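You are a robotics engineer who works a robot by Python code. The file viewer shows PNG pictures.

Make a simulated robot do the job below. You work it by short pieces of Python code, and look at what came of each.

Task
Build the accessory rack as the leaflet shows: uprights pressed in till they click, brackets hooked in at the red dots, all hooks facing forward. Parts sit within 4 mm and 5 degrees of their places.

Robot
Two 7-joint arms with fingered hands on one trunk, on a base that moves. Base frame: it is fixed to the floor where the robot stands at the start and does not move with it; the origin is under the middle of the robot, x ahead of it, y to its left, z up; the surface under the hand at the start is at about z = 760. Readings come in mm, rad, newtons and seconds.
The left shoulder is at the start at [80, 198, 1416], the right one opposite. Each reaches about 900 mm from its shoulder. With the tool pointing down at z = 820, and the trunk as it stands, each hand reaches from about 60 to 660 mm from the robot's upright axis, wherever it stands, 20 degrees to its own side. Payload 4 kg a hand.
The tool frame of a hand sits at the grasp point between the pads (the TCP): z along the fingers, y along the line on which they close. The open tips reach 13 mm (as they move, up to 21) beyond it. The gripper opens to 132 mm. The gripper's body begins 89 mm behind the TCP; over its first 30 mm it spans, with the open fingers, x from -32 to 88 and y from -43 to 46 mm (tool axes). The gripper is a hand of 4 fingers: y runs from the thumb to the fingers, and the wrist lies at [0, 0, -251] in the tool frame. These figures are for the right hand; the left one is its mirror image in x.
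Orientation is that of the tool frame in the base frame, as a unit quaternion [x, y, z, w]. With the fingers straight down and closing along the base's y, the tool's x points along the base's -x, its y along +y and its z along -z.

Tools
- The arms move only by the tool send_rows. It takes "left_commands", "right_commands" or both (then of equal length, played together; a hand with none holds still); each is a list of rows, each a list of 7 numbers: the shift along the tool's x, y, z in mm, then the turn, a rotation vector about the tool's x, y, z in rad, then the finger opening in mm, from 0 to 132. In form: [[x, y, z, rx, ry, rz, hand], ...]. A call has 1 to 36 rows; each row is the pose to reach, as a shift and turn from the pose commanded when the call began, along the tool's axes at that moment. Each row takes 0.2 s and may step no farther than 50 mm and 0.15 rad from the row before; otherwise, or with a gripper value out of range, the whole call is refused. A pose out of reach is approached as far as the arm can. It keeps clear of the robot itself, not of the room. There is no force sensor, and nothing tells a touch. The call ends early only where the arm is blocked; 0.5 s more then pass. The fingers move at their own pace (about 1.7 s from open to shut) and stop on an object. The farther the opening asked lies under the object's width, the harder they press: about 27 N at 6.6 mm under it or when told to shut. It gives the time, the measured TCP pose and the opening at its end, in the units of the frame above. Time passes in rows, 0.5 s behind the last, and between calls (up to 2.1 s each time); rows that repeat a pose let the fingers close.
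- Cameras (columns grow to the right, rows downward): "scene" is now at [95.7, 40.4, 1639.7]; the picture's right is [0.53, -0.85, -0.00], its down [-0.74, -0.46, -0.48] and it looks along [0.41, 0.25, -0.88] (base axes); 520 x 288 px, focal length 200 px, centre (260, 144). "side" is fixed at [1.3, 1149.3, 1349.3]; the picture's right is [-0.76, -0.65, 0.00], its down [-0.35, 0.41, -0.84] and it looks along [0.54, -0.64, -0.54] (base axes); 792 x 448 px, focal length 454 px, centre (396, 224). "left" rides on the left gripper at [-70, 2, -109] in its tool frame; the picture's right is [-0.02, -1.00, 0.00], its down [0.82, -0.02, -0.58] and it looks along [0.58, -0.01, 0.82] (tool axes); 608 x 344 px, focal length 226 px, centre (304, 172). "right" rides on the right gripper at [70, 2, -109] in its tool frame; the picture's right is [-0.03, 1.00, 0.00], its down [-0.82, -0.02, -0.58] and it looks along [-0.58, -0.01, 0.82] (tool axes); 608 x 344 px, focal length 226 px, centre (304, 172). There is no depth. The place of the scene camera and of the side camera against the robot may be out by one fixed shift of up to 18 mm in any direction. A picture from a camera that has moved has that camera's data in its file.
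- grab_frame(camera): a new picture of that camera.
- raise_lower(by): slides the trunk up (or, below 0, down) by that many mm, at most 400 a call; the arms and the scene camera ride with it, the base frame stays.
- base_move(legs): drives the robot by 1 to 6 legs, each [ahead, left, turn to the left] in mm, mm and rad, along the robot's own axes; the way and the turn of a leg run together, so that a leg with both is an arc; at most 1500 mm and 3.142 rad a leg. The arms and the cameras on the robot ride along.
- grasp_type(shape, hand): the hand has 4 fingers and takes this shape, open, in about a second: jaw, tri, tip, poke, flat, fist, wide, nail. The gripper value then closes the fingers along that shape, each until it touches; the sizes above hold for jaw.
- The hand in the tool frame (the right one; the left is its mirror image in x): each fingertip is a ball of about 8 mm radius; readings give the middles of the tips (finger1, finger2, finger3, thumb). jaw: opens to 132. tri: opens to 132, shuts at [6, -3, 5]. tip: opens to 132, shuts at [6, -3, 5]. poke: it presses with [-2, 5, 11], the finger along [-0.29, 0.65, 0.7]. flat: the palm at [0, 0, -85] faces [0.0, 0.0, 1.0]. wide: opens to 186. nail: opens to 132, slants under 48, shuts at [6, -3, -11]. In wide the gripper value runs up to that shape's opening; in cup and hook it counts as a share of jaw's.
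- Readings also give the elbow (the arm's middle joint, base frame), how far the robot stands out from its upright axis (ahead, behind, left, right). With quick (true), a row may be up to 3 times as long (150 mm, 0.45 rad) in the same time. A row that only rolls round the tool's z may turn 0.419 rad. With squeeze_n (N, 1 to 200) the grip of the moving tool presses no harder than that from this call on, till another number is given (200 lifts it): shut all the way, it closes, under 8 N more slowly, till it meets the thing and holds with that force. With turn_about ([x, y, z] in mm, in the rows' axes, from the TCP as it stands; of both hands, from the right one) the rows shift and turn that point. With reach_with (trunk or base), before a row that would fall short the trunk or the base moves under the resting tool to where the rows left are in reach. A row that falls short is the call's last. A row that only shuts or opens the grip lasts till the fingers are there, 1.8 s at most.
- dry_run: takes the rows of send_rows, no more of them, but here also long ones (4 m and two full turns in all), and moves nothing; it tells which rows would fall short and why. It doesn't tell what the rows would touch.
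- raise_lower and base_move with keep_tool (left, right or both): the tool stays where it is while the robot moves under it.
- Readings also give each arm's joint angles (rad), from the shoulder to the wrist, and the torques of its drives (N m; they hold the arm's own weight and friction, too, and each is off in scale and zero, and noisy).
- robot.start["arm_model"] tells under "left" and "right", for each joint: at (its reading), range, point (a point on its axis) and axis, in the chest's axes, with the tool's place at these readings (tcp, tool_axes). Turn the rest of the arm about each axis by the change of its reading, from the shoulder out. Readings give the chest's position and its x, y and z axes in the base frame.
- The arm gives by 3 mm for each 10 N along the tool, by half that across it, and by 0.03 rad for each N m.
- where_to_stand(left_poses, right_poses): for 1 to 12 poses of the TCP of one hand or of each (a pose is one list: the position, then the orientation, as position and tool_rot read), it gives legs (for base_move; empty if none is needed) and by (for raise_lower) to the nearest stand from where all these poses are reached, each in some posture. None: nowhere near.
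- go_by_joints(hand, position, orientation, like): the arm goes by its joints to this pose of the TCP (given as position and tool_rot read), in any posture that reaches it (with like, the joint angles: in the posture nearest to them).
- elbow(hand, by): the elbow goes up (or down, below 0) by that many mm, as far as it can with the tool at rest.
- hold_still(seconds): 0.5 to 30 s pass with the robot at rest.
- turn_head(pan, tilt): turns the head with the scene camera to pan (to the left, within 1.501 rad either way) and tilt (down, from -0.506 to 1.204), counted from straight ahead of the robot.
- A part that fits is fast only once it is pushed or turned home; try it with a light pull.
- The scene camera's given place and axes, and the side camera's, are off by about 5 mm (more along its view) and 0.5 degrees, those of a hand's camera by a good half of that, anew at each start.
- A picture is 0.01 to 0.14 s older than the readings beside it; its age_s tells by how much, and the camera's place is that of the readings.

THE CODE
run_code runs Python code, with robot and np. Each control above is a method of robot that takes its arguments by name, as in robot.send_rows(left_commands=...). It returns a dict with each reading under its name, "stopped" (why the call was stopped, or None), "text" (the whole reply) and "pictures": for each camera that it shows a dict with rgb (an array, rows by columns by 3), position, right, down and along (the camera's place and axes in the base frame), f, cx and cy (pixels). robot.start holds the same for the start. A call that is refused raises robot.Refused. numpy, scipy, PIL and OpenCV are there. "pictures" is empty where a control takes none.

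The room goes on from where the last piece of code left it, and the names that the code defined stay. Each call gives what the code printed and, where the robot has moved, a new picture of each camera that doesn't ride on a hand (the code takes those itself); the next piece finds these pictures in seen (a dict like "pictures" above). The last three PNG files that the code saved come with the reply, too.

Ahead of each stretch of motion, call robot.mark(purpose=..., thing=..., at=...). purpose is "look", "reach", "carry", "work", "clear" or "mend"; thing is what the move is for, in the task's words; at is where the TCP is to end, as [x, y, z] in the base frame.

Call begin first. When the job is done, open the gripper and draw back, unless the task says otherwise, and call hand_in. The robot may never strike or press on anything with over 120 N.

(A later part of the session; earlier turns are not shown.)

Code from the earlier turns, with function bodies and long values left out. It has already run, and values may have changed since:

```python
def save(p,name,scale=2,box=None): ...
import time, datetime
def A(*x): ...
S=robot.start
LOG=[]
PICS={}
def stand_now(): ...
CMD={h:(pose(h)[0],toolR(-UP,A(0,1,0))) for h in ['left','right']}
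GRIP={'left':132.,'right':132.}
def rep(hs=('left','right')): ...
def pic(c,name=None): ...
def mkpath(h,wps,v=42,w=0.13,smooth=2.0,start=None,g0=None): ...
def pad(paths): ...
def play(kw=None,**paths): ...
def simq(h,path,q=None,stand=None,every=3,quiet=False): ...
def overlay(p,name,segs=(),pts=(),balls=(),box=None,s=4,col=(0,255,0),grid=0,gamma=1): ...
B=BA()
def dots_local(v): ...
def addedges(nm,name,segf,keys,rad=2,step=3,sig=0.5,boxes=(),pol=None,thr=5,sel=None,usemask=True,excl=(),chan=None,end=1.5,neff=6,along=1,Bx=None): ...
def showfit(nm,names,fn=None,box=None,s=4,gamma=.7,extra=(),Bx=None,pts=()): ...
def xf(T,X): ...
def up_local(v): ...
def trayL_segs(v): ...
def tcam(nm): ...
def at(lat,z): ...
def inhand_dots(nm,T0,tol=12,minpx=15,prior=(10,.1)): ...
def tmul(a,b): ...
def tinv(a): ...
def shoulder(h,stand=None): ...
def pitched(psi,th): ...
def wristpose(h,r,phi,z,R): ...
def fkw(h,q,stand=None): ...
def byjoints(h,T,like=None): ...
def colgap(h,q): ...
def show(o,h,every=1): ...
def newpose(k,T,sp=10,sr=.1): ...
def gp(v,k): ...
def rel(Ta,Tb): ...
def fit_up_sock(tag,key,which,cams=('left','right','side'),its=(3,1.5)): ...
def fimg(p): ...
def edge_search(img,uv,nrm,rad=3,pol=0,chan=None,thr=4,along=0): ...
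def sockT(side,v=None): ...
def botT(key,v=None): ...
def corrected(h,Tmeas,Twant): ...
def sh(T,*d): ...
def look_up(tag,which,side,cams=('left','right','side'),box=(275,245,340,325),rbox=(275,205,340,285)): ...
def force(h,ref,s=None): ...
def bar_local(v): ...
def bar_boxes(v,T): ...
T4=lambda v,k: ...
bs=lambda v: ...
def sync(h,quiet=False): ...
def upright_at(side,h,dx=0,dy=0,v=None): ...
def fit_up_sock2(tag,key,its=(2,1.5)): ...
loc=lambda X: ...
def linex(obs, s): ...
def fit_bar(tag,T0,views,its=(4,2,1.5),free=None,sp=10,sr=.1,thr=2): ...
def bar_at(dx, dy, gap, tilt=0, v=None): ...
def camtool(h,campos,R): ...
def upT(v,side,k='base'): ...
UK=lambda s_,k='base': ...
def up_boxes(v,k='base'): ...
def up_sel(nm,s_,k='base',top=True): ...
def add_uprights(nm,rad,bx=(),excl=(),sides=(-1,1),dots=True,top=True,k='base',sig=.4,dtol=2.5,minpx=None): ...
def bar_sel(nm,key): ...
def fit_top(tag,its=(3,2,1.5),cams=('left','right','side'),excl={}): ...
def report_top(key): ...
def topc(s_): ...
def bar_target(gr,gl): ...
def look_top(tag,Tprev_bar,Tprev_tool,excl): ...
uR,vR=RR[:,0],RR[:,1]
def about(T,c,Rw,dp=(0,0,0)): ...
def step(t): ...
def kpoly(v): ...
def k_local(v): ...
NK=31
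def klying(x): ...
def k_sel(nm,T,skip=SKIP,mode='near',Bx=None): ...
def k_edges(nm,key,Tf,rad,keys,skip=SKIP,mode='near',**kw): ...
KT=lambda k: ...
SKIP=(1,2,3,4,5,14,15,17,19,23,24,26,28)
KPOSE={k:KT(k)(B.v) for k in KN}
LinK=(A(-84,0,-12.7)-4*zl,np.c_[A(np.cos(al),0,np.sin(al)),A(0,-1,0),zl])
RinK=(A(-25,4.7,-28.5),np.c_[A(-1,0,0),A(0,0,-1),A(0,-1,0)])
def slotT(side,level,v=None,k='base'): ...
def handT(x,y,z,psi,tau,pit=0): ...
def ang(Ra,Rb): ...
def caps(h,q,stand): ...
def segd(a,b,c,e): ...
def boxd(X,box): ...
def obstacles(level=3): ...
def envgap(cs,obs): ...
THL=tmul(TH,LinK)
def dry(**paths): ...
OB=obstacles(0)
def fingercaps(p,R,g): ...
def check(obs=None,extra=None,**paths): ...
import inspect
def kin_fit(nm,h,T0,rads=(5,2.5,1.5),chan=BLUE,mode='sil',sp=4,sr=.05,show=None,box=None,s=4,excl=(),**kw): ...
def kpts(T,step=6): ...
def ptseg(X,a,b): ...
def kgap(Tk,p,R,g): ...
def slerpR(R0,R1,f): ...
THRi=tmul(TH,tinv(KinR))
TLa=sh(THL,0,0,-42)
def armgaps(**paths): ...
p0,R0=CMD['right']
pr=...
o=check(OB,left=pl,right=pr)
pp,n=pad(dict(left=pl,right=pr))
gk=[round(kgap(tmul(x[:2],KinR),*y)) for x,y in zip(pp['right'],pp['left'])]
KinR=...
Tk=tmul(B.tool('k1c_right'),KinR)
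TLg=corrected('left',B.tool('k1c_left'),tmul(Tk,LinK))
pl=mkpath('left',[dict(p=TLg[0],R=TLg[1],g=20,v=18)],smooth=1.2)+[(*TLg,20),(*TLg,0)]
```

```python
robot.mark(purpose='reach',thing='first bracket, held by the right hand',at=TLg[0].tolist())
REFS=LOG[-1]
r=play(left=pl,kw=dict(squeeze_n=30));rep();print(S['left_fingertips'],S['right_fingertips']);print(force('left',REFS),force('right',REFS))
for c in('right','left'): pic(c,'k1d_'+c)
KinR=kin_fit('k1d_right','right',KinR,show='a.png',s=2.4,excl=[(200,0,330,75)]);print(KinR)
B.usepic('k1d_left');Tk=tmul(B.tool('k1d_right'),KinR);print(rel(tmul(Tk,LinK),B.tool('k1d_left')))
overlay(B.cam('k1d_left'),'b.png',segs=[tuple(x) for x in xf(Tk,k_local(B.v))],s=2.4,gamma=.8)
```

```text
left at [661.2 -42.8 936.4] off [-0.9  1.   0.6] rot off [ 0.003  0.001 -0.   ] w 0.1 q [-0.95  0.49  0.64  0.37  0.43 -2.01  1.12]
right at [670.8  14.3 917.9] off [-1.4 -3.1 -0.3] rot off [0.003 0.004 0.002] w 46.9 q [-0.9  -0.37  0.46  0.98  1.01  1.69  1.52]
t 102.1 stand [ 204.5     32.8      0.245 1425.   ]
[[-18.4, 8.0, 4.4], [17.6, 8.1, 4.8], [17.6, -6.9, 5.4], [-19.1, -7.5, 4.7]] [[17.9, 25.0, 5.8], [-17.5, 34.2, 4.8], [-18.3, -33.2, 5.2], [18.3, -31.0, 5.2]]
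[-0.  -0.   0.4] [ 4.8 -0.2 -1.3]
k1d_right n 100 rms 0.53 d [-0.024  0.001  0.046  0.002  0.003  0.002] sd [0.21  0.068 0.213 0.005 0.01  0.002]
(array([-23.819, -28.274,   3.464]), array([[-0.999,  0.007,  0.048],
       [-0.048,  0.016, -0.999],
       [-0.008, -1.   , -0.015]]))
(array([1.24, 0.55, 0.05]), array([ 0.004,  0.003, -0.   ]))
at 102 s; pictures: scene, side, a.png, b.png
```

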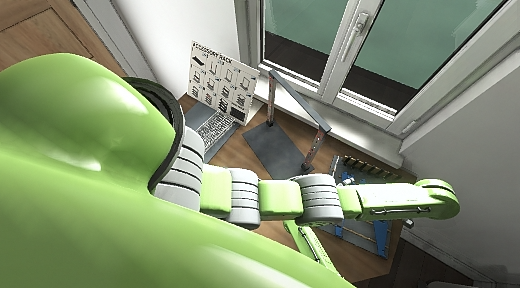

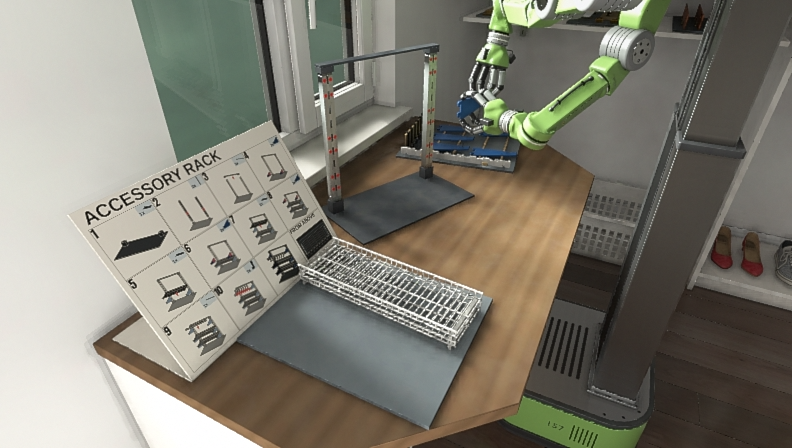

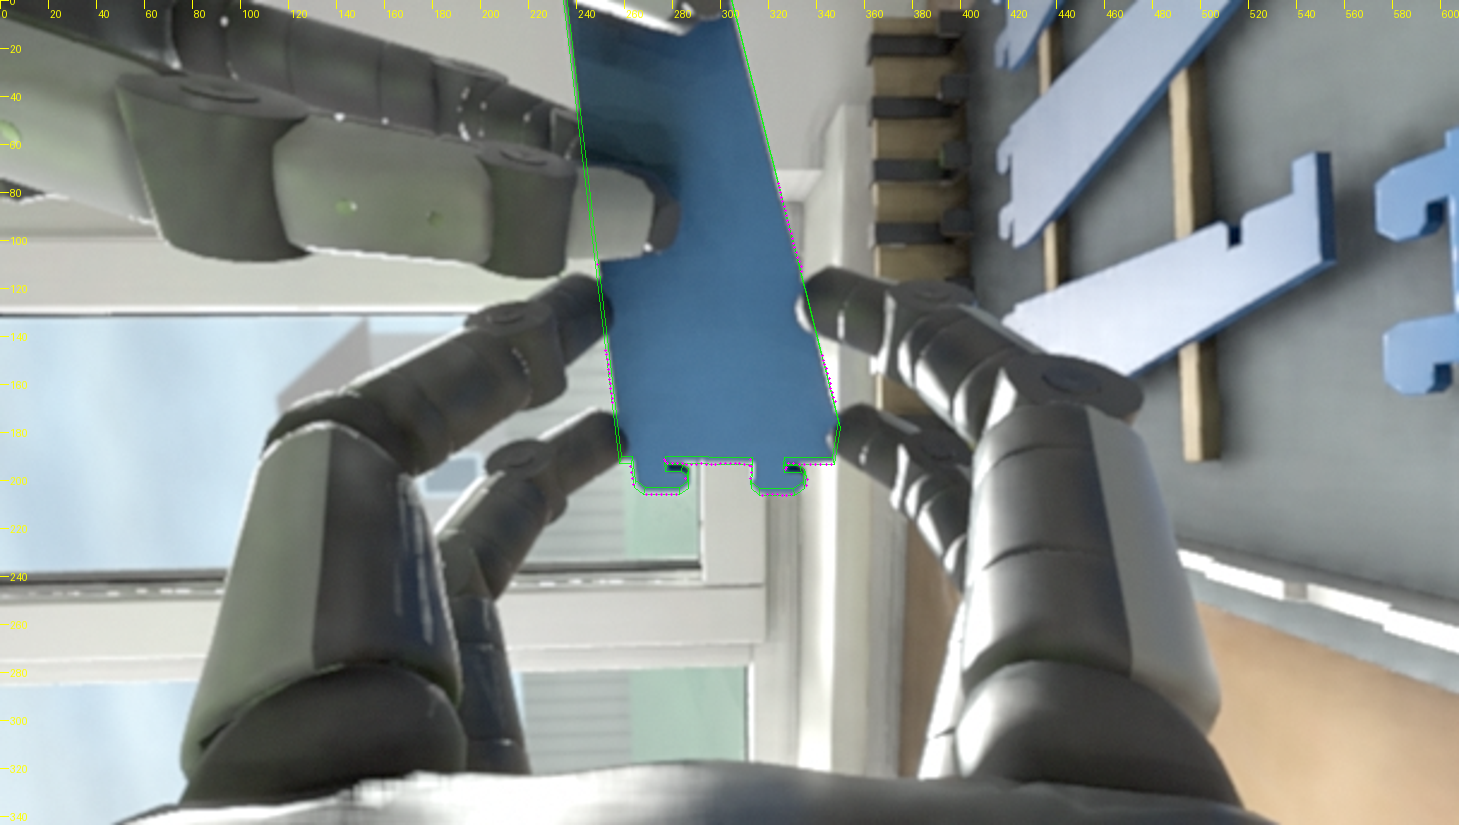

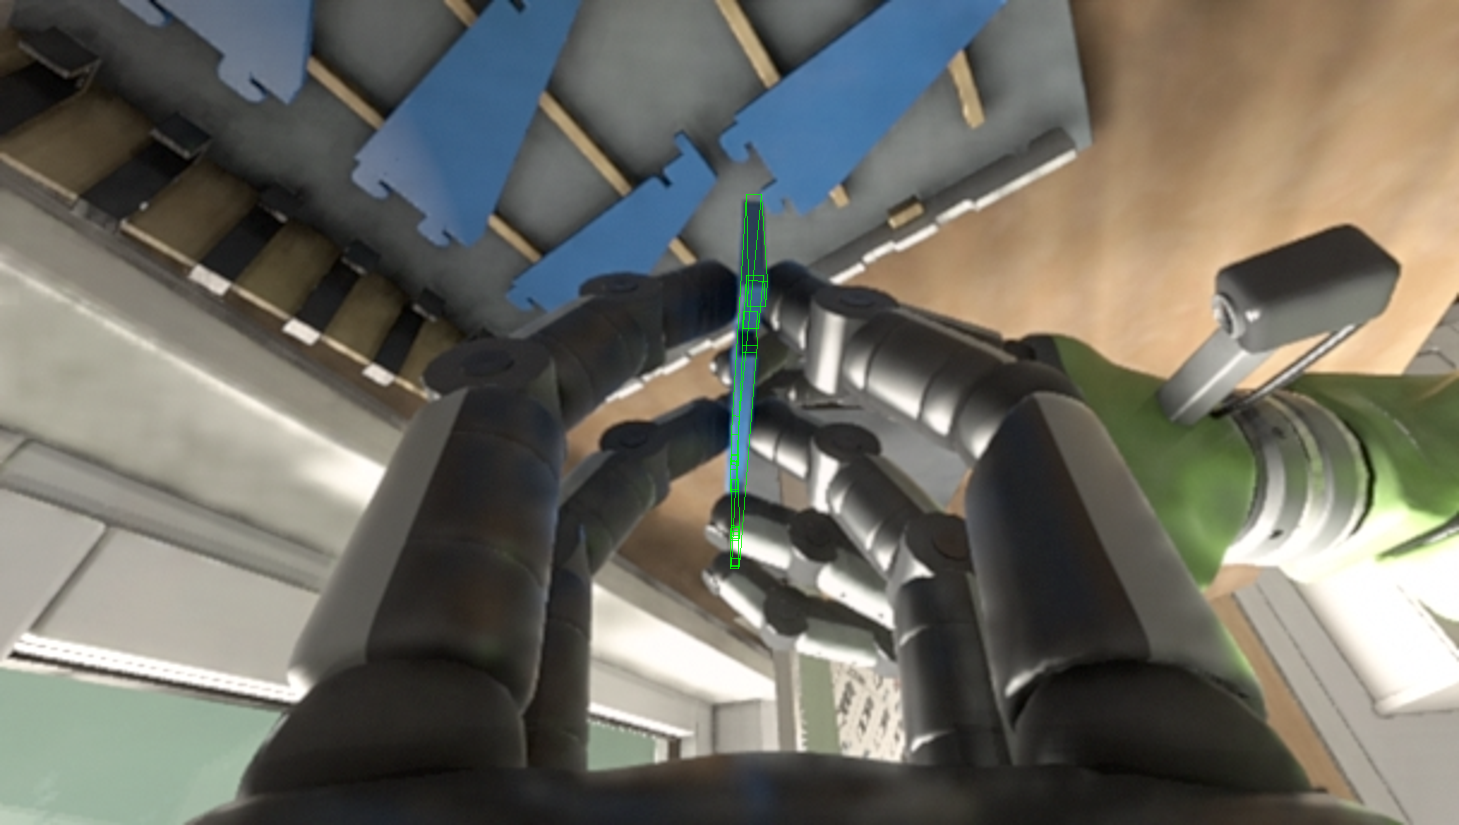

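```python
Tb_=sh(CMD['right'],0,0,-30)
pr=[(*CMD['right'],70)]+mkpath('right',[dict(p=Tb_[0],R=Tb_[1],g=72,v=16)],smooth=1.2,g0=70)
print(armgaps(right=pr));o=check(OB,right=pr)
if o['ok']:
    robot.mark(purpose='clear',thing='first bracket (now in the left hand)',at=Tb_[0].tolist())
    r=play(right=pr);rep();print(S['left_fingertips'])
    for c in('right','left','side'): pic(c,'k1e_'+c)
    B.usepic('k1e_right');B.usepic('k1e_left')
    overlay(B.cam('k1e_right'),'a.png',segs=[tuple(x) for x in xf(Tk,k_local(B.v))],s=2.4,gamma=.8)
    overlay(B.cam('k1e_left'),'b.png',segs=[tuple(x) for x in xf(Tk,k_local(B.v))],s=6,gamma=.8,box=(230,70,390,250))
```

```text
[(16, 12, 12), (16, 12, 12), (16, 12, 11), (15, 12, 11), (16, 12, 11)]
{'arms': (15, 3), 'right': {'col': 99, 'env': 85, 'fing': (137, 2), 'm': 1.02, 'q6': 1.69, 'q': [-1.03, -0.38, 0.47, 0.97, 1.0, 1.84, 1.45]}}
dry 5 rows: every row is in reach
left at [661.4 -42.9 936.3] off [-0.7  0.9  0.5] rot off [ 0.003  0.001 -0.   ] w 0.1 q [-0.95  0.49  0.62  0.39  0.44 -2.02  1.12]
right at [642.9  24.7 917.8] off [-0.3 -0.4 -1.4] rot off [0.002 0.003 0.003] w 70.9 q [-1.02 -0.39  0.48  0.97  1.    1.83  1.45]
t 104.6 stand [ 204.5     32.8      0.245 1425.1  ]
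[[-18.8, 7.0, 5.0], [18.9, 7.2, 5.3], [18.0, -6.4, 4.0], [-18.7, -6.1, 4.2]]
at 105 s; pictures: scene, side, a.png, b.png
```

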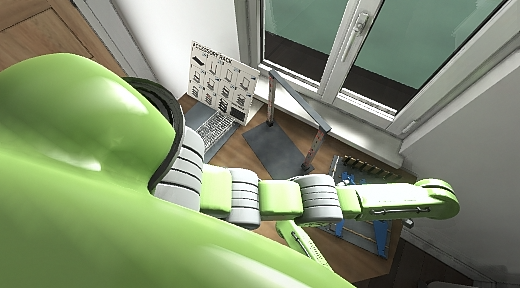

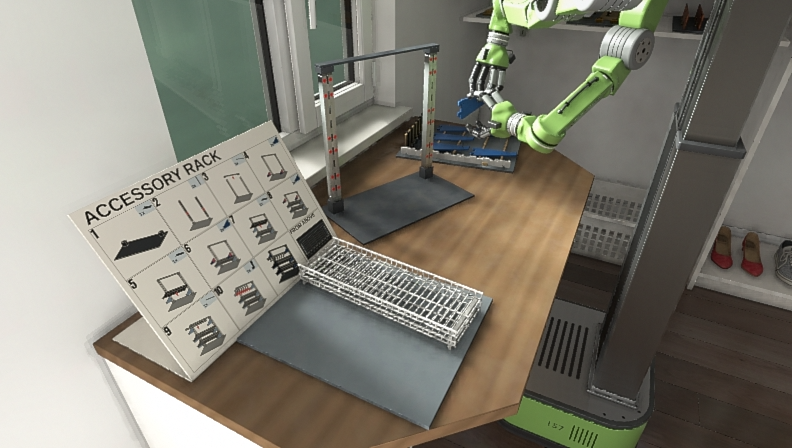

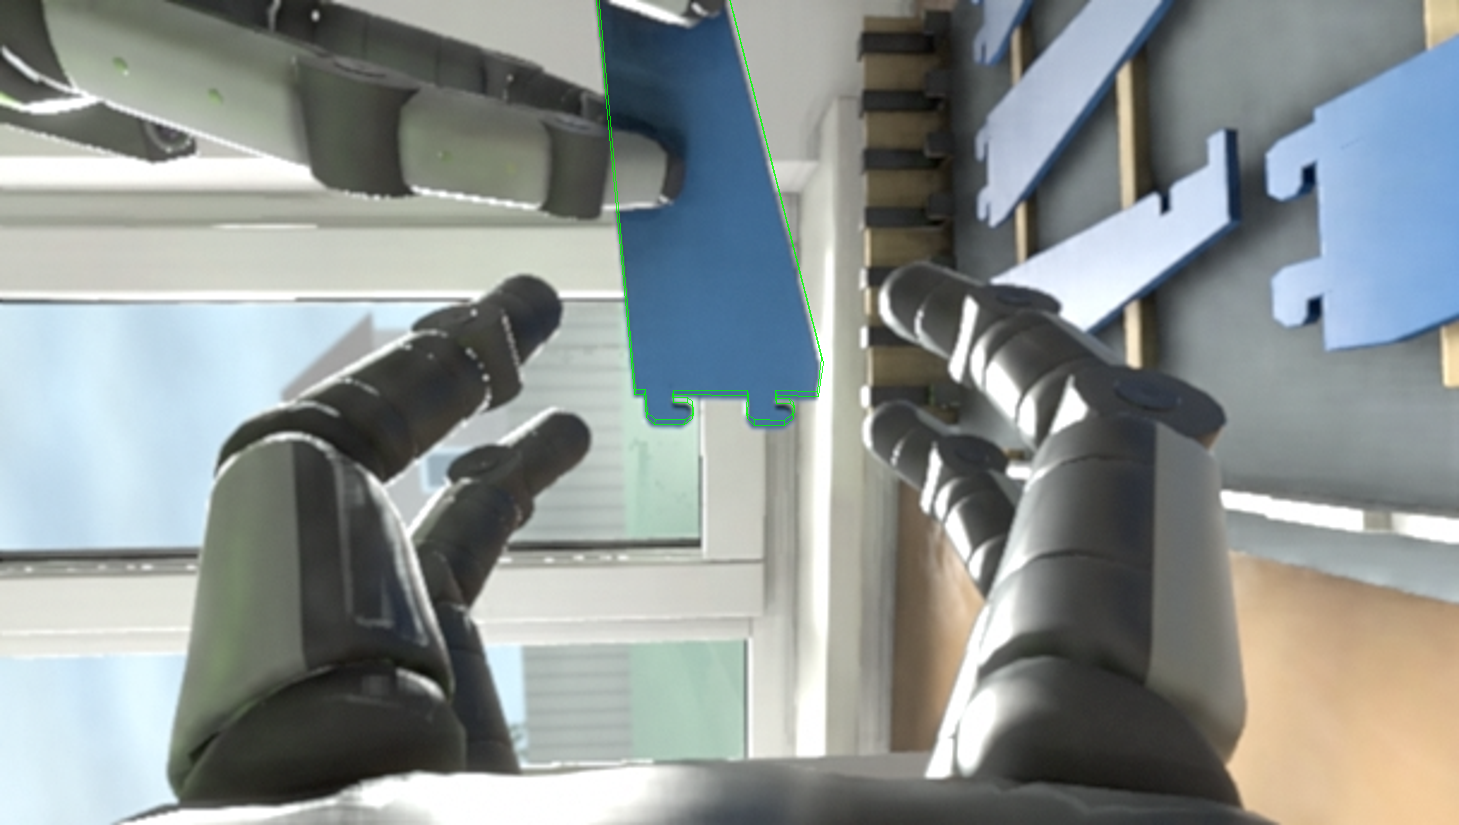

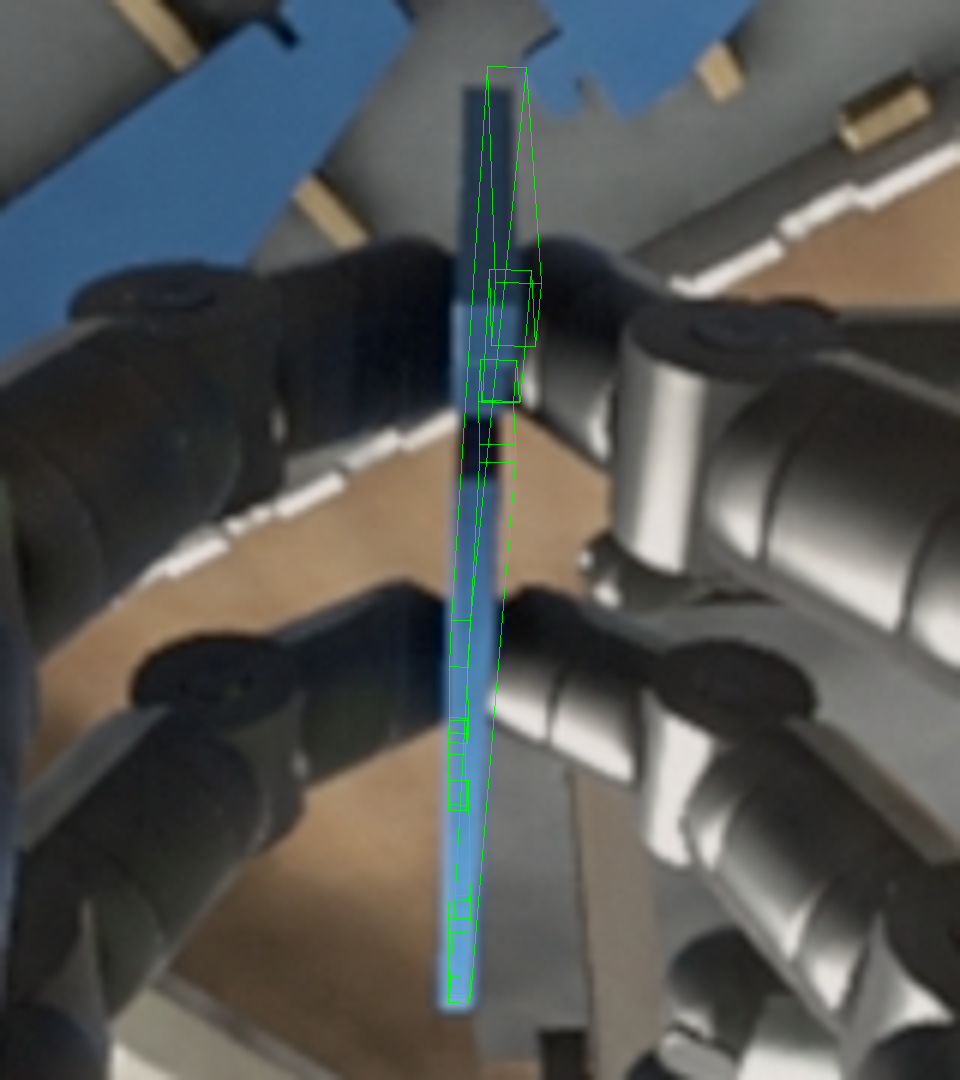

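```python
print(kpoly(B.v).round(1).tolist())
def edgeon_sel():
    s=[]
    for i in (0,6,8,9,NK-1): s+=[i,i+NK]
    s+=[2*NK+i for i in (1,8,9,10,NK-2)]
    return s
def kl_terms(nm,key,Tf,keys,rad,sel=None,sig=.35,**kw):
    a=dict(rad=rad,step=2,thr=4,sig=sig,end=1.3,neff=6,along=0.5,usemask=False);a.update(kw)
    return addedges(nm,key,lambda v:xf(Tf(v),k_local(v)),keys+['kdim'],sel=sel or edgeon_sel(),**a)
key='kl1';newpose(key,tmul(tinv(B.tool('k1e_left')),Tk),3,.04)
B.v[key][:]=0
TfL=lambda v:tmul(B.tool('k1e_left',v),gp(v,'kl1'))
# coarse: hand-picked points
def kvert(v,i): p=kpoly(v)[i];return A(p[0],0,p[1])
uv=[(230+488/6,70+88/6),(230+487/6,70+303/6),(230+456/6,70+1010/6),(230+478/6,70+478/6)]
B.points('kl1pts','k1e_left',['kl1'],lambda v:np.array([TfL(v)[1]@kvert(v,i)+TfL(v)[0] for i in(10,9,NK-2,1)]),uv,.5)
for rad in (3,1.5):
    k_edges('k1e_right','kl1',TfL,rad,['kl1','d_k1e_left'],skip=SKIP,mode='sil',excl=[(200,0,330,12),(230,45,262,92)])
    B.solve(free=['kl1','d_k1e_right','d_k1e_left'],verbose=False)
B.pr('kl1','d_k1e_right','d_k1e_left')
for rad in (1.5,1.2):
    print(kl_terms('k1e_left','kl1',TfL,['kl1'],rad))
    B.solve(free=['kl1','d_k1e_right','d_k1e_left'],verbose=True)
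B.pr('kl1','d_k1e_right','d_k1e_left');print(rel(tinv(LinK),gp(B.v,'kl1')))
showfit('k1e_left',['kl1'],'a.png',box=(270,70,350,250),s=6)
showfit('k1e_right',['kl1'],'b.png',box=(220,0,380,200),s=5)
```

```text
[[0.0, 0.0], [-101.5, 0.0], [-102.5, -1.0], [-102.5, -6.0], [-106.9, -6.0], [-106.9, -1.0], [-107.9, 0.0], [-119.8, 0.0], [-119.8, 8.1], [-124.8, 8.1], [-124.8, -18.1], [-12.0, -56.9], [0.0, -56.9], [0.0, -43.8], [2.8, -43.8], [2.8, -48.3], [4.3, -49.8], [8.7, -49.8], [11.2, -47.3], [11.2, -37.5], [8.7, -35.0], [0.0, -35.0], [0.0, -11.8], [2.8, -11.8], [2.8, -16.3], [4.3, -17.8], [8.7, -17.8], [11.2, -15.3], [11.2, -5.5], [8.7, -3.0], [0.0, -3.0]]
kl1 [ 1.542  -0.1782 -0.1541  0.0072  0.0026 -0.0141] +- [0.282  0.4072 0.4927 0.0057 0.0024 0.0038]
d_k1e_right [ 0.9533  0.1093 -0.0483 -0.0001  0.0005 -0.0002] +- [0.4737 0.4712 0.4752 0.0016 0.0017 0.0017]
d_k1e_left [-0.9533 -0.1093  0.0483  0.0001 -0.0004  0.0007] +- [0.4737 0.4712 0.4752 0.0016 0.0017 0.0017]
104
{'kl1pts': 1.13, 'kl1@k1e_right': 0.46, 'kl1@k1e_left': 1.78}
86
{'kl1pts': 1.07, 'kl1@k1e_right': 0.45, 'kl1@k1e_left': 1.37}
kl1 [ 1.3254 -0.0057 -0.4083 -0.0043 -0.     -0.0154] +- [0.1812 0.1239 0.3349 0.0037 0.0018 0.0015]
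d_k1e_right [ 1.0806 -0.1338  0.1141 -0.0014  0.0001 -0.0003] +- [0.4501 0.4474 0.4491 0.0015 0.0017 0.0017]
d_k1e_left [-1.0806  0.1338 -0.1141  0.0014 -0.      0.0008] +- [0.4501 0.4474 0.4491 0.0015 0.0017 0.0017]
(array([0.  , 0.71, 0.34]), array([-0.012,  0.002,  0.013]))
at 105 s; pictures: a.png, b.png
```

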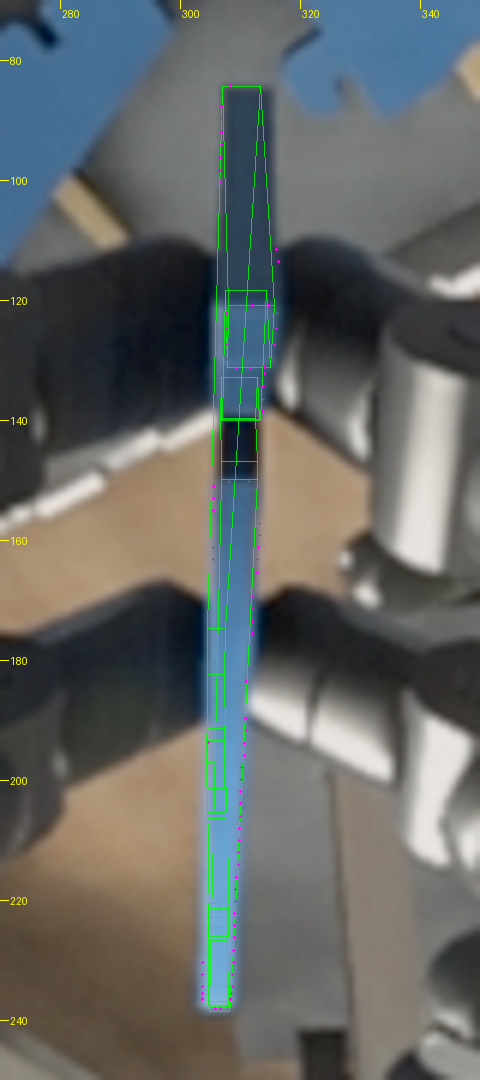

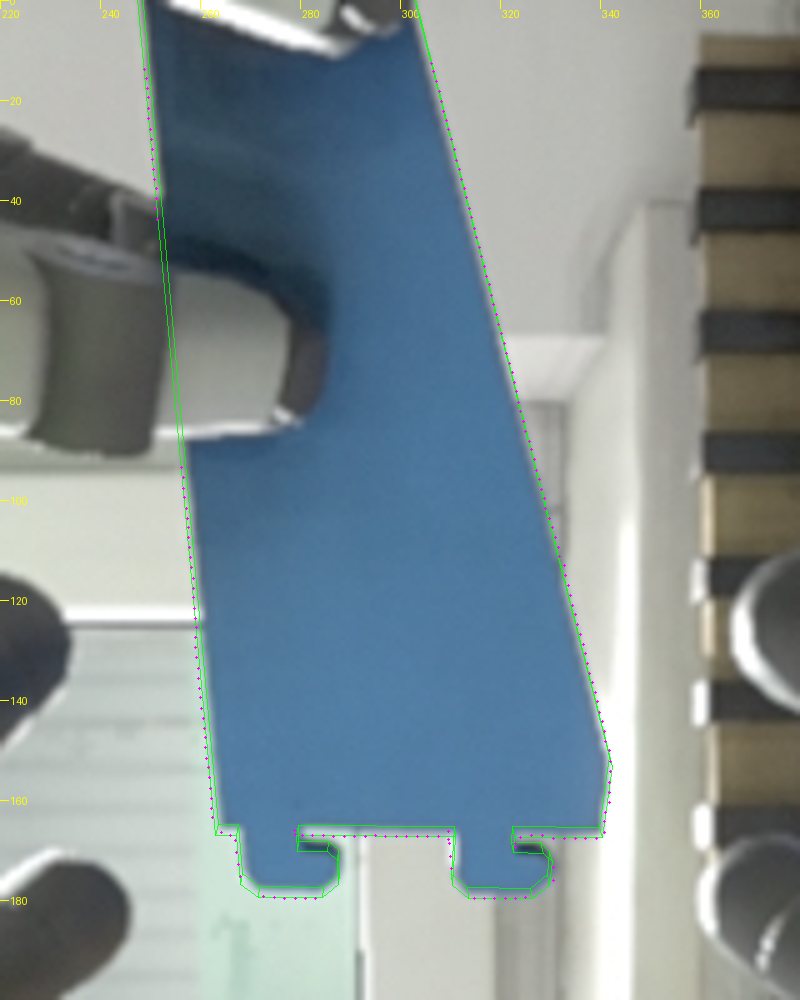

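```python
img=fimg(PICS['k1e_left'])
a=PICS['k1e_left']['rgb']
for v_ in (88,95,105,142,160,215,225,234):
    print(v_,a[v_,300:320,2].tolist(),a[v_,300:320,0].tolist())
save(PICS['k1e_left'],'a.png',14,box=(290,190,330,245))
B.v['kdim'][14]=3.7;B.mu['kdim'][14]=3.7;B.sg['kdim'][14]=.5
for rad in (2,1.5,1.3):
    print(kl_terms('k1e_left','kl1',TfL,['kl1'],rad))
    k_edges('k1e_right','kl1',TfL,1.5,['kl1','d_k1e_left'],skip=SKIP,mode='sil',excl=[(200,0,330,12),(230,45,262,92)])
    B.solve(free=['kl1','d_k1e_right','d_k1e_left','kdim','Kz'],verbose=False)
print([ (t[0],round(float(np.sqrt(np.mean(t[2](B.v)**2))),2)) for t in B.terms if 'k1e' in t[0]])
B.pr('kl1','d_k1e_right','d_k1e_left','kdim','Kz');print(rel(tinv(LinK),gp(B.v,'kl1')))
showfit('k1e_left',['kl1'],'b.png',box=(270,70,350,250),s=6)
```

```text
88 [89, 87, 89, 90, 91, 94, 87, 59, 50, 53, 54, 55, 53, 51, 49, 65, 89, 88, 87, 94] [87, 86, 87, 87, 88, 90, 78, 42, 24, 23, 22, 23, 22, 22, 26, 51, 82, 84, 81, 77]
95 [85, 87, 88, 89, 91, 92, 83, 58, 51, 54, 55, 54, 53, 50, 45, 62, 92, 90, 87, 89] [83, 85, 86, 87, 88, 87, 72, 39, 23, 23, 23, 23, 22, 22, 22, 47, 86, 89, 87, 88]
105 [79, 82, 83, 83, 84, 85, 71, 53, 53, 54, 54, 54, 52, 51, 47, 58, 84, 89, 85, 86] [78, 81, 82, 81, 82, 80, 57, 30, 24, 23, 23, 24, 22, 22, 23, 41, 76, 86, 84, 86]
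142 [185, 184, 172, 146, 119, 99, 53, 15, 21, 24, 23, 15, 10, 50, 92, 85, 78, 78, 83, 84] [203, 206, 199, 179, 156, 132, 71, 14, 8, 6, 6, 6, 18, 83, 145, 147, 141, 140, 142, 137]
160 [81, 80, 82, 89, 107, 120, 112, 115, 121, 121, 119, 105, 97, 103, 98, 91, 91, 91, 91, 89] [142, 142, 143, 141, 132, 104, 59, 42, 40, 39, 42, 47, 77, 127, 149, 150, 150, 149, 148, 147]
215 [71, 72, 82, 120, 175, 192, 195, 197, 188, 156, 116, 91, 85, 83, 82, 83, 84, 84, 84, 86] [127, 124, 114, 107, 106, 84, 72, 74, 77, 75, 73, 77, 83, 84, 83, 85, 84, 85, 85, 87]
225 [53, 55, 66, 116, 179, 197, 200, 199, 181, 124, 82, 73, 70, 69, 69, 69, 69, 69, 69, 68] [99, 97, 87, 91, 101, 84, 76, 80, 84, 65, 58, 68, 70, 70, 70, 70, 69, 69, 70, 68]
234 [42, 47, 75, 137, 190, 203, 204, 196, 162, 105, 70, 65, 63, 65, 66, 65, 68, 69, 70, 72] [71, 64, 62, 79, 92, 83, 82, 86, 81, 64, 58, 64, 65, 66, 66, 67, 69, 72, 73, 74]
164
164
159
[('kl1@k1e_left', 0.78), ('kl1@k1e_right', 0.56)]
kl1 [ 1.1424  0.5816 -0.8173  0.0169 -0.0004 -0.0059] +- [0.172  0.1023 0.3422 0.0038 0.0019 0.0014]
d_k1e_right [ 0.9903 -0.18    0.2984 -0.0012  0.0012 -0.0005] +- [0.4505 0.4462 0.4496 0.0015 0.0017 0.0017]
d_k1e_left [-0.9903  0.18   -0.2984  0.001  -0.0011  0.0011] +- [0.4505 0.4462 0.4496 0.0015 0.0017 0.0017]
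kdim [124.8348  56.8725  17.9661  12.2092   5.0099   8.1381 104.6848   4.403    6.       3.0133  14.7752  11.0161   8.8376   2.8      3.5106] +- [0.0557 0.0514 0.0682 0.2195 0.085  0.1058 0.0463 0.0491 0.05   0.0383 0.075  0.0425 0.0739 1.     0.0509]
Kz [776.478] +- [0.0376]
(array([-0.28,  0.12,  0.69]), array([0.011, 0.003, 0.009]))
at 105 s; pictures: a.png, b.png
```

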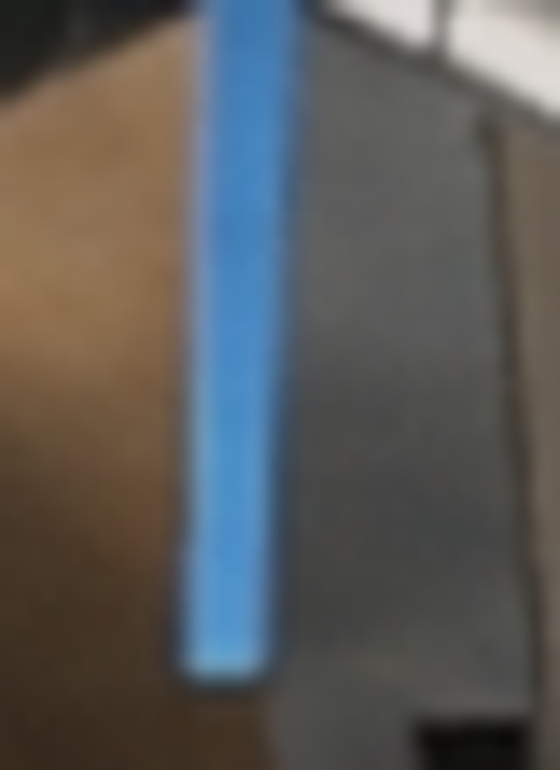

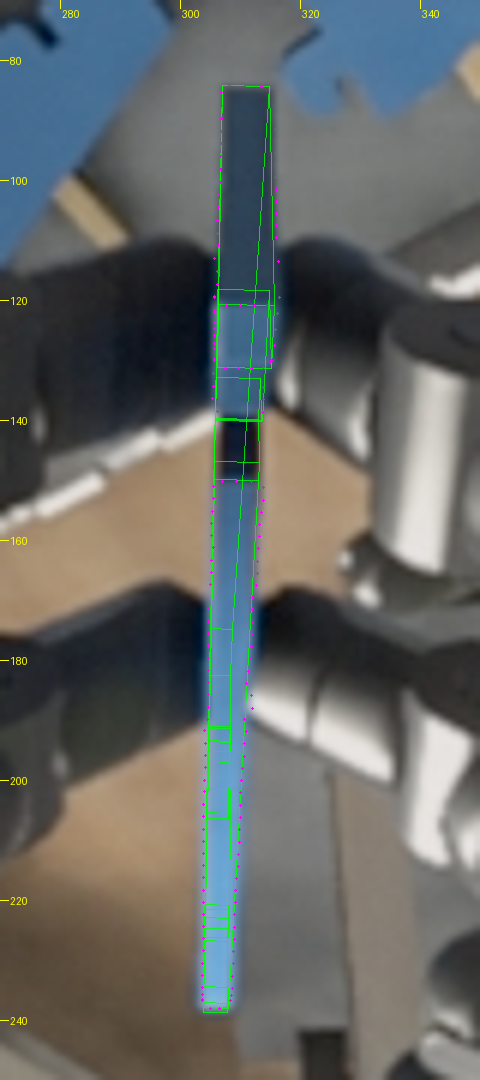

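```python
B.terms=[t for t in B.terms if not t[0].startswith('in_k1') and t[0]!='kl1pts']
B.v['kdim'][14]=3.85;B.mu['kdim'][14]=3.85;B.sg['kdim'][14]=.01
B.solve(free=['kl1','d_k1e_right','d_k1e_left','kdim','Kz','KnearL','KnearR','KfarL','KfarM','KfarR'],verbose=False);B.pr('kl1','Kz','kdim')
KinL=gp(B.v,'kl1');print(rel(tinv(LinK),KinL))
for k in KPOSE: KPOSE[k]=KT(k)(B.v)
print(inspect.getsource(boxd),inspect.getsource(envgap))
def ptbox(X,b):
    t,R,lo,hi=b;Y=(X-t)@R;dd=np.maximum(np.maximum(A(*lo)-Y,Y-A(*hi)),0);return np.linalg.norm(dd,axis=1)
def loadgaps(ptsf,h,obs,**paths):
    paths,n=pad(paths);st=stand_now();o='right' if h=='left' else 'left'
    Q=[x[0] for x in simq(o,paths[o],quiet=True)] if o in paths else [A(S[o+'_joint angles'])]*n
    full=paths.get(o,[(*CMD[o],GRIP[o])]*n);e=[];a=[]
    for i in range(n):
        X=ptsf(paths[h][i][:2]);e.append(round(min(ptbox(X,b).min() for b in obs)))
        a.append(round(min(ptseg(X,p,q).min()-r for p,q,r in caps(o,Q[i],st)[0]+fingercaps(*full[i]))))
    print('load-env',e);print('load-arm',a);return min(e),min(a)
def ktool(side,level,back,Kin,dz=0): return tmul(sh(slotT(side,level),-back,0,dz),tinv(Kin))
Tpre=ktool(1,0,22,KinL);print(Tpre)
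pL0,RL0=CMD['left'];pR0,RR0=CMD['right']
Tg=tmul(KPOSE['nearL'],RinK);Ta=sh(Tg,0,0,-32)
pl=mkpath('left',[dict(p=pL0+A(0,10,105),R=slerpR(RL0,Tpre[1],.08),v=36),dict(p=A(545,190,1050),R=slerpR(RL0,Tpre[1],.6)),dict(p=A(575,440,930),R=Tpre[1]),dict(p=Tpre[0]-25*uR,R=Tpre[1]),dict(p=Tpre[0],R=Tpre[1],v=18)])
pr=mkpath('right',[dict(n=8),dict(p=Ta[0]+A(0,0,50),R=slerpR(RR0,Ta[1],.85)),dict(p=Ta[0]+A(0,0,20),R=Ta[1],g=72),dict(p=Ta[0],R=Ta[1],v=20)],w=.145)
print(len(pl),len(pr),[x[0] for x in armgaps(left=pl,right=pr)]);o=check(OB,left=pl,right=pr)
loadgaps(lambda T:kpts(tmul(T,KinL)),'left',OB,left=pl,right=pr)
```

```text
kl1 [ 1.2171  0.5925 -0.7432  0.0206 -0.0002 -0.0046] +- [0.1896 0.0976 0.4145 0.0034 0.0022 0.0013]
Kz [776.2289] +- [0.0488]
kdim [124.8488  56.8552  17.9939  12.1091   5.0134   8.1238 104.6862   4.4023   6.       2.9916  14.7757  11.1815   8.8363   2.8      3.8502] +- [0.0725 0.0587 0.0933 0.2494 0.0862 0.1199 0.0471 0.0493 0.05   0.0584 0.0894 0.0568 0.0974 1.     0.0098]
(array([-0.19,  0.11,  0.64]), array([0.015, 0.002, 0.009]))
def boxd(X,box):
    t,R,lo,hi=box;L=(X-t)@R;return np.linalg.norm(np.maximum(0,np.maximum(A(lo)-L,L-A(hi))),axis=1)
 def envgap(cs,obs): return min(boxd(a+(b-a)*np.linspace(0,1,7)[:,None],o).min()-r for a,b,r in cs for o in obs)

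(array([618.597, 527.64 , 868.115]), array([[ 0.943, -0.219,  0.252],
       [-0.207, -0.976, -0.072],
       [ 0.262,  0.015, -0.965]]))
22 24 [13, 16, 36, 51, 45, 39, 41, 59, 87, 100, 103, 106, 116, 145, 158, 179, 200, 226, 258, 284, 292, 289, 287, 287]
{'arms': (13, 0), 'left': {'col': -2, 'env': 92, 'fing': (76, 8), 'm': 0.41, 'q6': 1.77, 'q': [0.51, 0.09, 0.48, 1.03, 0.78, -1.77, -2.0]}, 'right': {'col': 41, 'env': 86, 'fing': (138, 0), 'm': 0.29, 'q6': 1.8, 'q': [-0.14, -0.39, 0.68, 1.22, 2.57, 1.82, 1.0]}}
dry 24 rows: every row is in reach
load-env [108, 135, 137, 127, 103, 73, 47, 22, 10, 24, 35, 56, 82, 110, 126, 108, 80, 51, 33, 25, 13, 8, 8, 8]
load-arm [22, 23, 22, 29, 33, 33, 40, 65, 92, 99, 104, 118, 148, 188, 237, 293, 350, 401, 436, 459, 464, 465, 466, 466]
at 105 s; pictures: scene, side
```

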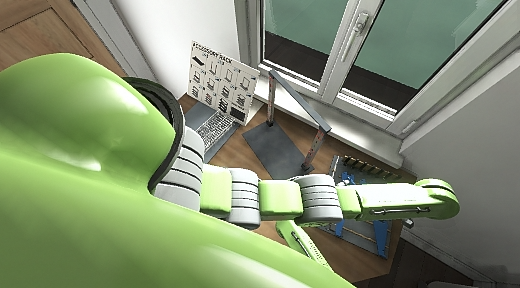

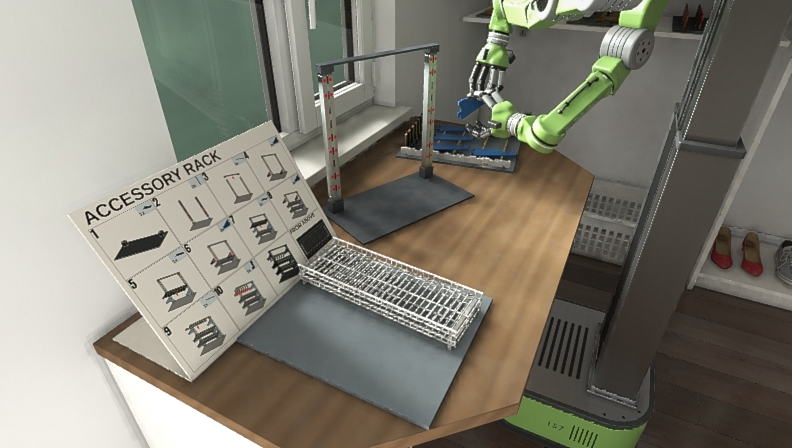

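```python
def lpath_eval(pl,ptsf,obs):
    Q=[x[0] for x in simq('left',pl,quiet=True)]
    cg=[round(colgap('left',q)) for q in Q];e=[round(min(ptbox(ptsf(x[:2]),b).min() for b in obs)) for x in pl]
    return cg,e
t0=time.time()
for w2,f2,w3,f3 in [((575,170,1045),.25,(590,340,980),.7),((565,150,1045),.15,(590,330,980),.55),((570,150,1045),.1,(600,320,980),.6),((560,120,1045),.2,(600,330,960),.6)]:
    pl=mkpath('left',[dict(p=pL0+A(-10,10,100),R=slerpR(RL0,Tpre[1],.04),v=36),dict(p=A(*w2),R=slerpR(RL0,Tpre[1],f2)),dict(p=A(*w3),R=slerpR(RL0,Tpre[1],f3)),dict(p=Tpre[0]-25*uR+A(0,-10,5),R=Tpre[1]),dict(p=Tpre[0],R=Tpre[1],v=18)])
    cg,e=lpath_eval(pl,lambda T:kpts(tmul(T,KinL)),OB);print(len(pl),cg,e,sep='\n  ')
print(time.time()-t0)
```

```text
22
  [103, 101, 99, 99, 98, 97, 95, 92, 87, 80, 71, 59, 44, 27, 8, 11, 31, 52, 73, 92, 102, 105]
  [108, 135, 135, 121, 91, 57, 23, 19, 32, 45, 56, 73, 93, 114, 116, 89, 64, 41, 28, 22, 12, 8]
22
  [103, 101, 99, 99, 98, 97, 96, 94, 91, 84, 75, 63, 46, 29, 10, 11, 31, 52, 74, 92, 101, 104]
  [107, 133, 135, 124, 98, 65, 37, 35, 48, 55, 64, 80, 102, 121, 97, 74, 53, 35, 27, 22, 12, 8]
23
  [103, 101, 99, 99, 98, 97, 96, 93, 90, 85, 78, 69, 58, 45, 31, 12, 13, 31, 52, 73, 92, 101, 104]
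  [108, 133, 135, 122, 94, 62, 34, 41, 51, 53, 55, 64, 76, 93, 115, 106, 81, 58, 37, 27, 22, 12, 8]
22
  [103, 101, 99, 99, 99, 98, 97, 96, 92, 86, 77, 65, 49, 32, 13, 13, 31, 52, 73, 92, 101, 103]
  [107, 132, 135, 124, 101, 73, 48, 39, 42, 38, 49, 65, 87, 115, 104, 80, 56, 36, 26, 21, 12, 8]
1.506591796875
at 105 s; pictures: none, as the robot has not moved
```

```python
for w2,f2,w3,f3,bk in [((562,145,1045),.15,(625,360,955),.6,12),((562,145,1045),.15,(630,380,940),.65,10),((562,145,1045),.15,(635,400,930),.62,14)]:
    pl=mkpath('left',[dict(p=pL0+A(-10,10,100),R=slerpR(RL0,Tpre[1],.04),v=36),dict(p=A(*w2),R=slerpR(RL0,Tpre[1],f2)),dict(p=A(*w3),R=slerpR(RL0,Tpre[1],f3)),dict(p=Tpre[0]-bk*uR+A(0,-6,3),R=Tpre[1]),dict(p=Tpre[0],R=Tpre[1],v=18)])
    cg,e=lpath_eval(pl,lambda T:kpts(tmul(T,KinL)),OB);print(len(pl),cg,e,sep='\n  ')
```

```text
21
  [103, 101, 99, 99, 98, 97, 96, 94, 90, 82, 72, 59, 43, 27, 15, 29, 47, 65, 86, 100, 103]
  [108, 135, 135, 122, 94, 62, 36, 42, 50, 52, 59, 74, 96, 105, 79, 57, 36, 17, 13, 11, 8]
21
  [103, 101, 99, 99, 98, 97, 96, 94, 90, 83, 73, 60, 45, 28, 17, 30, 47, 66, 85, 99, 103]
  [108, 135, 135, 122, 94, 62, 37, 41, 50, 51, 58, 72, 94, 109, 83, 59, 37, 17, 10, 11, 8]
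22
  [103, 101, 99, 99, 98, 97, 96, 94, 90, 83, 72, 60, 45, 29, 19, 31, 44, 57, 73, 89, 100, 103]
  [108, 135, 135, 121, 92, 62, 36, 42, 50, 53, 61, 76, 96, 100, 70, 47, 32, 18, 9, 14, 12, 8]
at 105 s; pictures: none, as the robot has not moved
```

```python
pl=mkpath('left',[dict(p=pL0+A(-10,10,100),R=slerpR(RL0,Tpre[1],.04),v=36),dict(p=A(562,145,1045),R=slerpR(RL0,Tpre[1],.15)),dict(p=A(625,360,955),R=slerpR(RL0,Tpre[1],.6)),dict(p=Tpre[0]-22*uR+A(0,-8,4),R=Tpre[1]),dict(p=Tpre[0],R=Tpre[1],v=18)])
pr=mkpath('right',[dict(n=8),dict(p=Ta[0]+A(0,0,50),R=slerpR(RR0,Ta[1],.85)),dict(p=Ta[0]+A(0,0,20),R=Ta[1],g=72),dict(p=Ta[0],R=Ta[1],v=20)],w=.145)
o=check(OB,left=pl,right=pr);e,a=loadgaps(lambda T:kpts(tmul(T,KinL)),'left',OB,left=pl,right=pr)
if o['ok'] and o['left']['col']>8 and e>=7 and a>15:
    robot.mark(purpose='carry',thing='first bracket to the lowest dots of the left upright',at=ktool(1,0,0,KinL,-7)[0].tolist())
    r=play(left=pl,right=pr);rep();print(S['left_fingertips'])
    for c in('right','left','side'): pic(c,'k1f_'+c)
    B.usepic('k1f_left');Tk=tmul(B.tool('k1f_left'),KinL)
    sg=[tuple(x) for x in xf(Tk,k_local(B.v))]+[(*x,(255,255,0)) for x in xf(upT(B.v,1),up_local(B.v))]
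    dts=dots_local(B.v)@upT(B.v,1)[1].T+upT(B.v,1)[0]
    overlay(B.cam('k1f_left'),'a.png',segs=sg,pts=dts,s=2.4,gamma=.8)
    overlay(B.cam('k1f_left'),'b.png',segs=(),pts=dts,s=7,gamma=.8,box=(250,170,370,320))
```

```text
{'arms': (14, 0), 'left': {'col': 17, 'env': 50, 'fing': (30, 11), 'm': 0.34, 'q6': 1.75, 'q': [0.51, 0.06, 0.54, 0.99, 0.77, -1.75, -2.01]}, 'right': {'col': 41, 'env': 86, 'fing': (138, 0), 'm': 0.29, 'q6': 1.8, 'q': [-0.14, -0.39, 0.68, 1.22, 2.57, 1.82, 1.0]}}
dry 24 rows: every row is in reach
load-env [107, 133, 135, 123, 97, 66, 39, 39, 49, 51, 57, 70, 88, 114, 88, 65, 45, 27, 20, 20, 12, 8, 8, 8]
load-arm [21, 18, 13, 16, 21, 27, 39, 62, 81, 90, 104, 129, 163, 199, 239, 286, 336, 393, 436, 455, 463, 465, 466, 466]
at 105 s; pictures: scene, side
```

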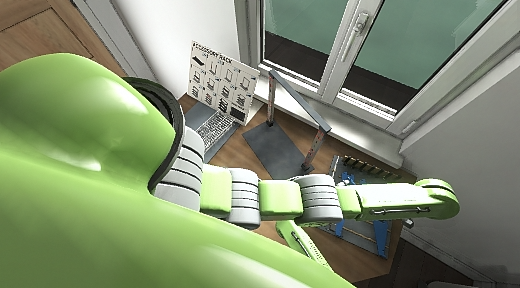

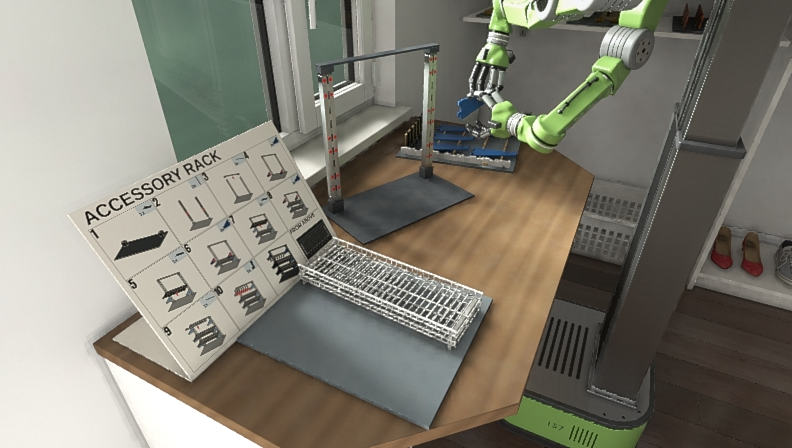

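```python
pl=mkpath('left',[dict(p=pL0+A(0,10,100),R=slerpR(RL0,Tpre[1],.03),v=36),dict(p=A(562,145,1045),R=slerpR(RL0,Tpre[1],.15)),dict(p=A(625,360,955),R=slerpR(RL0,Tpre[1],.6)),dict(p=Tpre[0]-22*uR+A(0,-8,4),R=Tpre[1]),dict(p=Tpre[0],R=Tpre[1],v=18)])
o=check(OB,left=pl,right=pr);e,a=loadgaps(lambda T:kpts(tmul(T,KinL)),'left',OB,left=pl,right=pr)
if o['ok'] and o['left']['col']>8 and e>=7 and a>12:
    robot.mark(purpose='carry',thing='first bracket to the lowest dots of the left upright',at=ktool(1,0,0,KinL,-7)[0].tolist())
    r=play(left=pl,right=pr);rep();print(S['left_fingertips'])
    for c in('right','left','side'): pic(c,'k1f_'+c)
    B.usepic('k1f_left');Tk=tmul(B.tool('k1f_left'),KinL)
    sg=[tuple(x) for x in xf(Tk,k_local(B.v))]+[(*x,(255,255,0)) for x in xf(upT(B.v,1),up_local(B.v))]
    dts=dots_local(B.v)@upT(B.v,1)[1].T+upT(B.v,1)[0]
    overlay(B.cam('k1f_left'),'a.png',segs=sg,pts=dts,s=2.4,gamma=.8)
    overlay(B.cam('k1f_left'),'b.png',segs=(),pts=dts,s=7,gamma=.8,box=(250,170,370,320))
```

```text
{'arms': (14, 0), 'left': {'col': 16, 'env': 50, 'fing': (30, 11), 'm': 0.34, 'q6': 1.75, 'q': [0.51, 0.06, 0.54, 0.99, 0.77, -1.75, -2.01]}, 'right': {'col': 41, 'env': 86, 'fing': (138, 0), 'm': 0.29, 'q6': 1.8, 'q': [-0.14, -0.39, 0.68, 1.22, 2.57, 1.82, 1.0]}}
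dry 24 rows: every row is in reach
load-env [108, 134, 135, 121, 95, 63, 37, 38, 49, 51, 56, 69, 88, 113, 88, 66, 45, 27, 20, 20, 12, 8, 8, 8]
load-arm [22, 21, 19, 21, 24, 29, 38, 62, 80, 90, 103, 127, 163, 197, 239, 284, 336, 393, 436, 455, 463, 465, 466, 466]
left at [618.5 528.4 869.2] off [-0.1  0.8  1.1] rot off [ 0.    -0.002 -0.004] w 0.1 q [ 0.51  0.04  0.59  0.96  0.76 -1.74 -2.02]
right at [625.9 -20.8 813.3] off [-1.7 -0.8  0.4] rot off [-0.005  0.003  0.005] w 71.4 q [-0.13 -0.39  0.69  1.21  2.57  1.82  0.99]
t 110.3 stand [ 203.9     34.3      0.245 1427.1  ]
[[-18.8, 7.0, 5.0], [18.9, 7.2, 5.3], [18.0, -6.4, 4.0], [-18.7, -6.1, 4.2]]
at 110 s; pictures: scene, side, a.png, b.png
```

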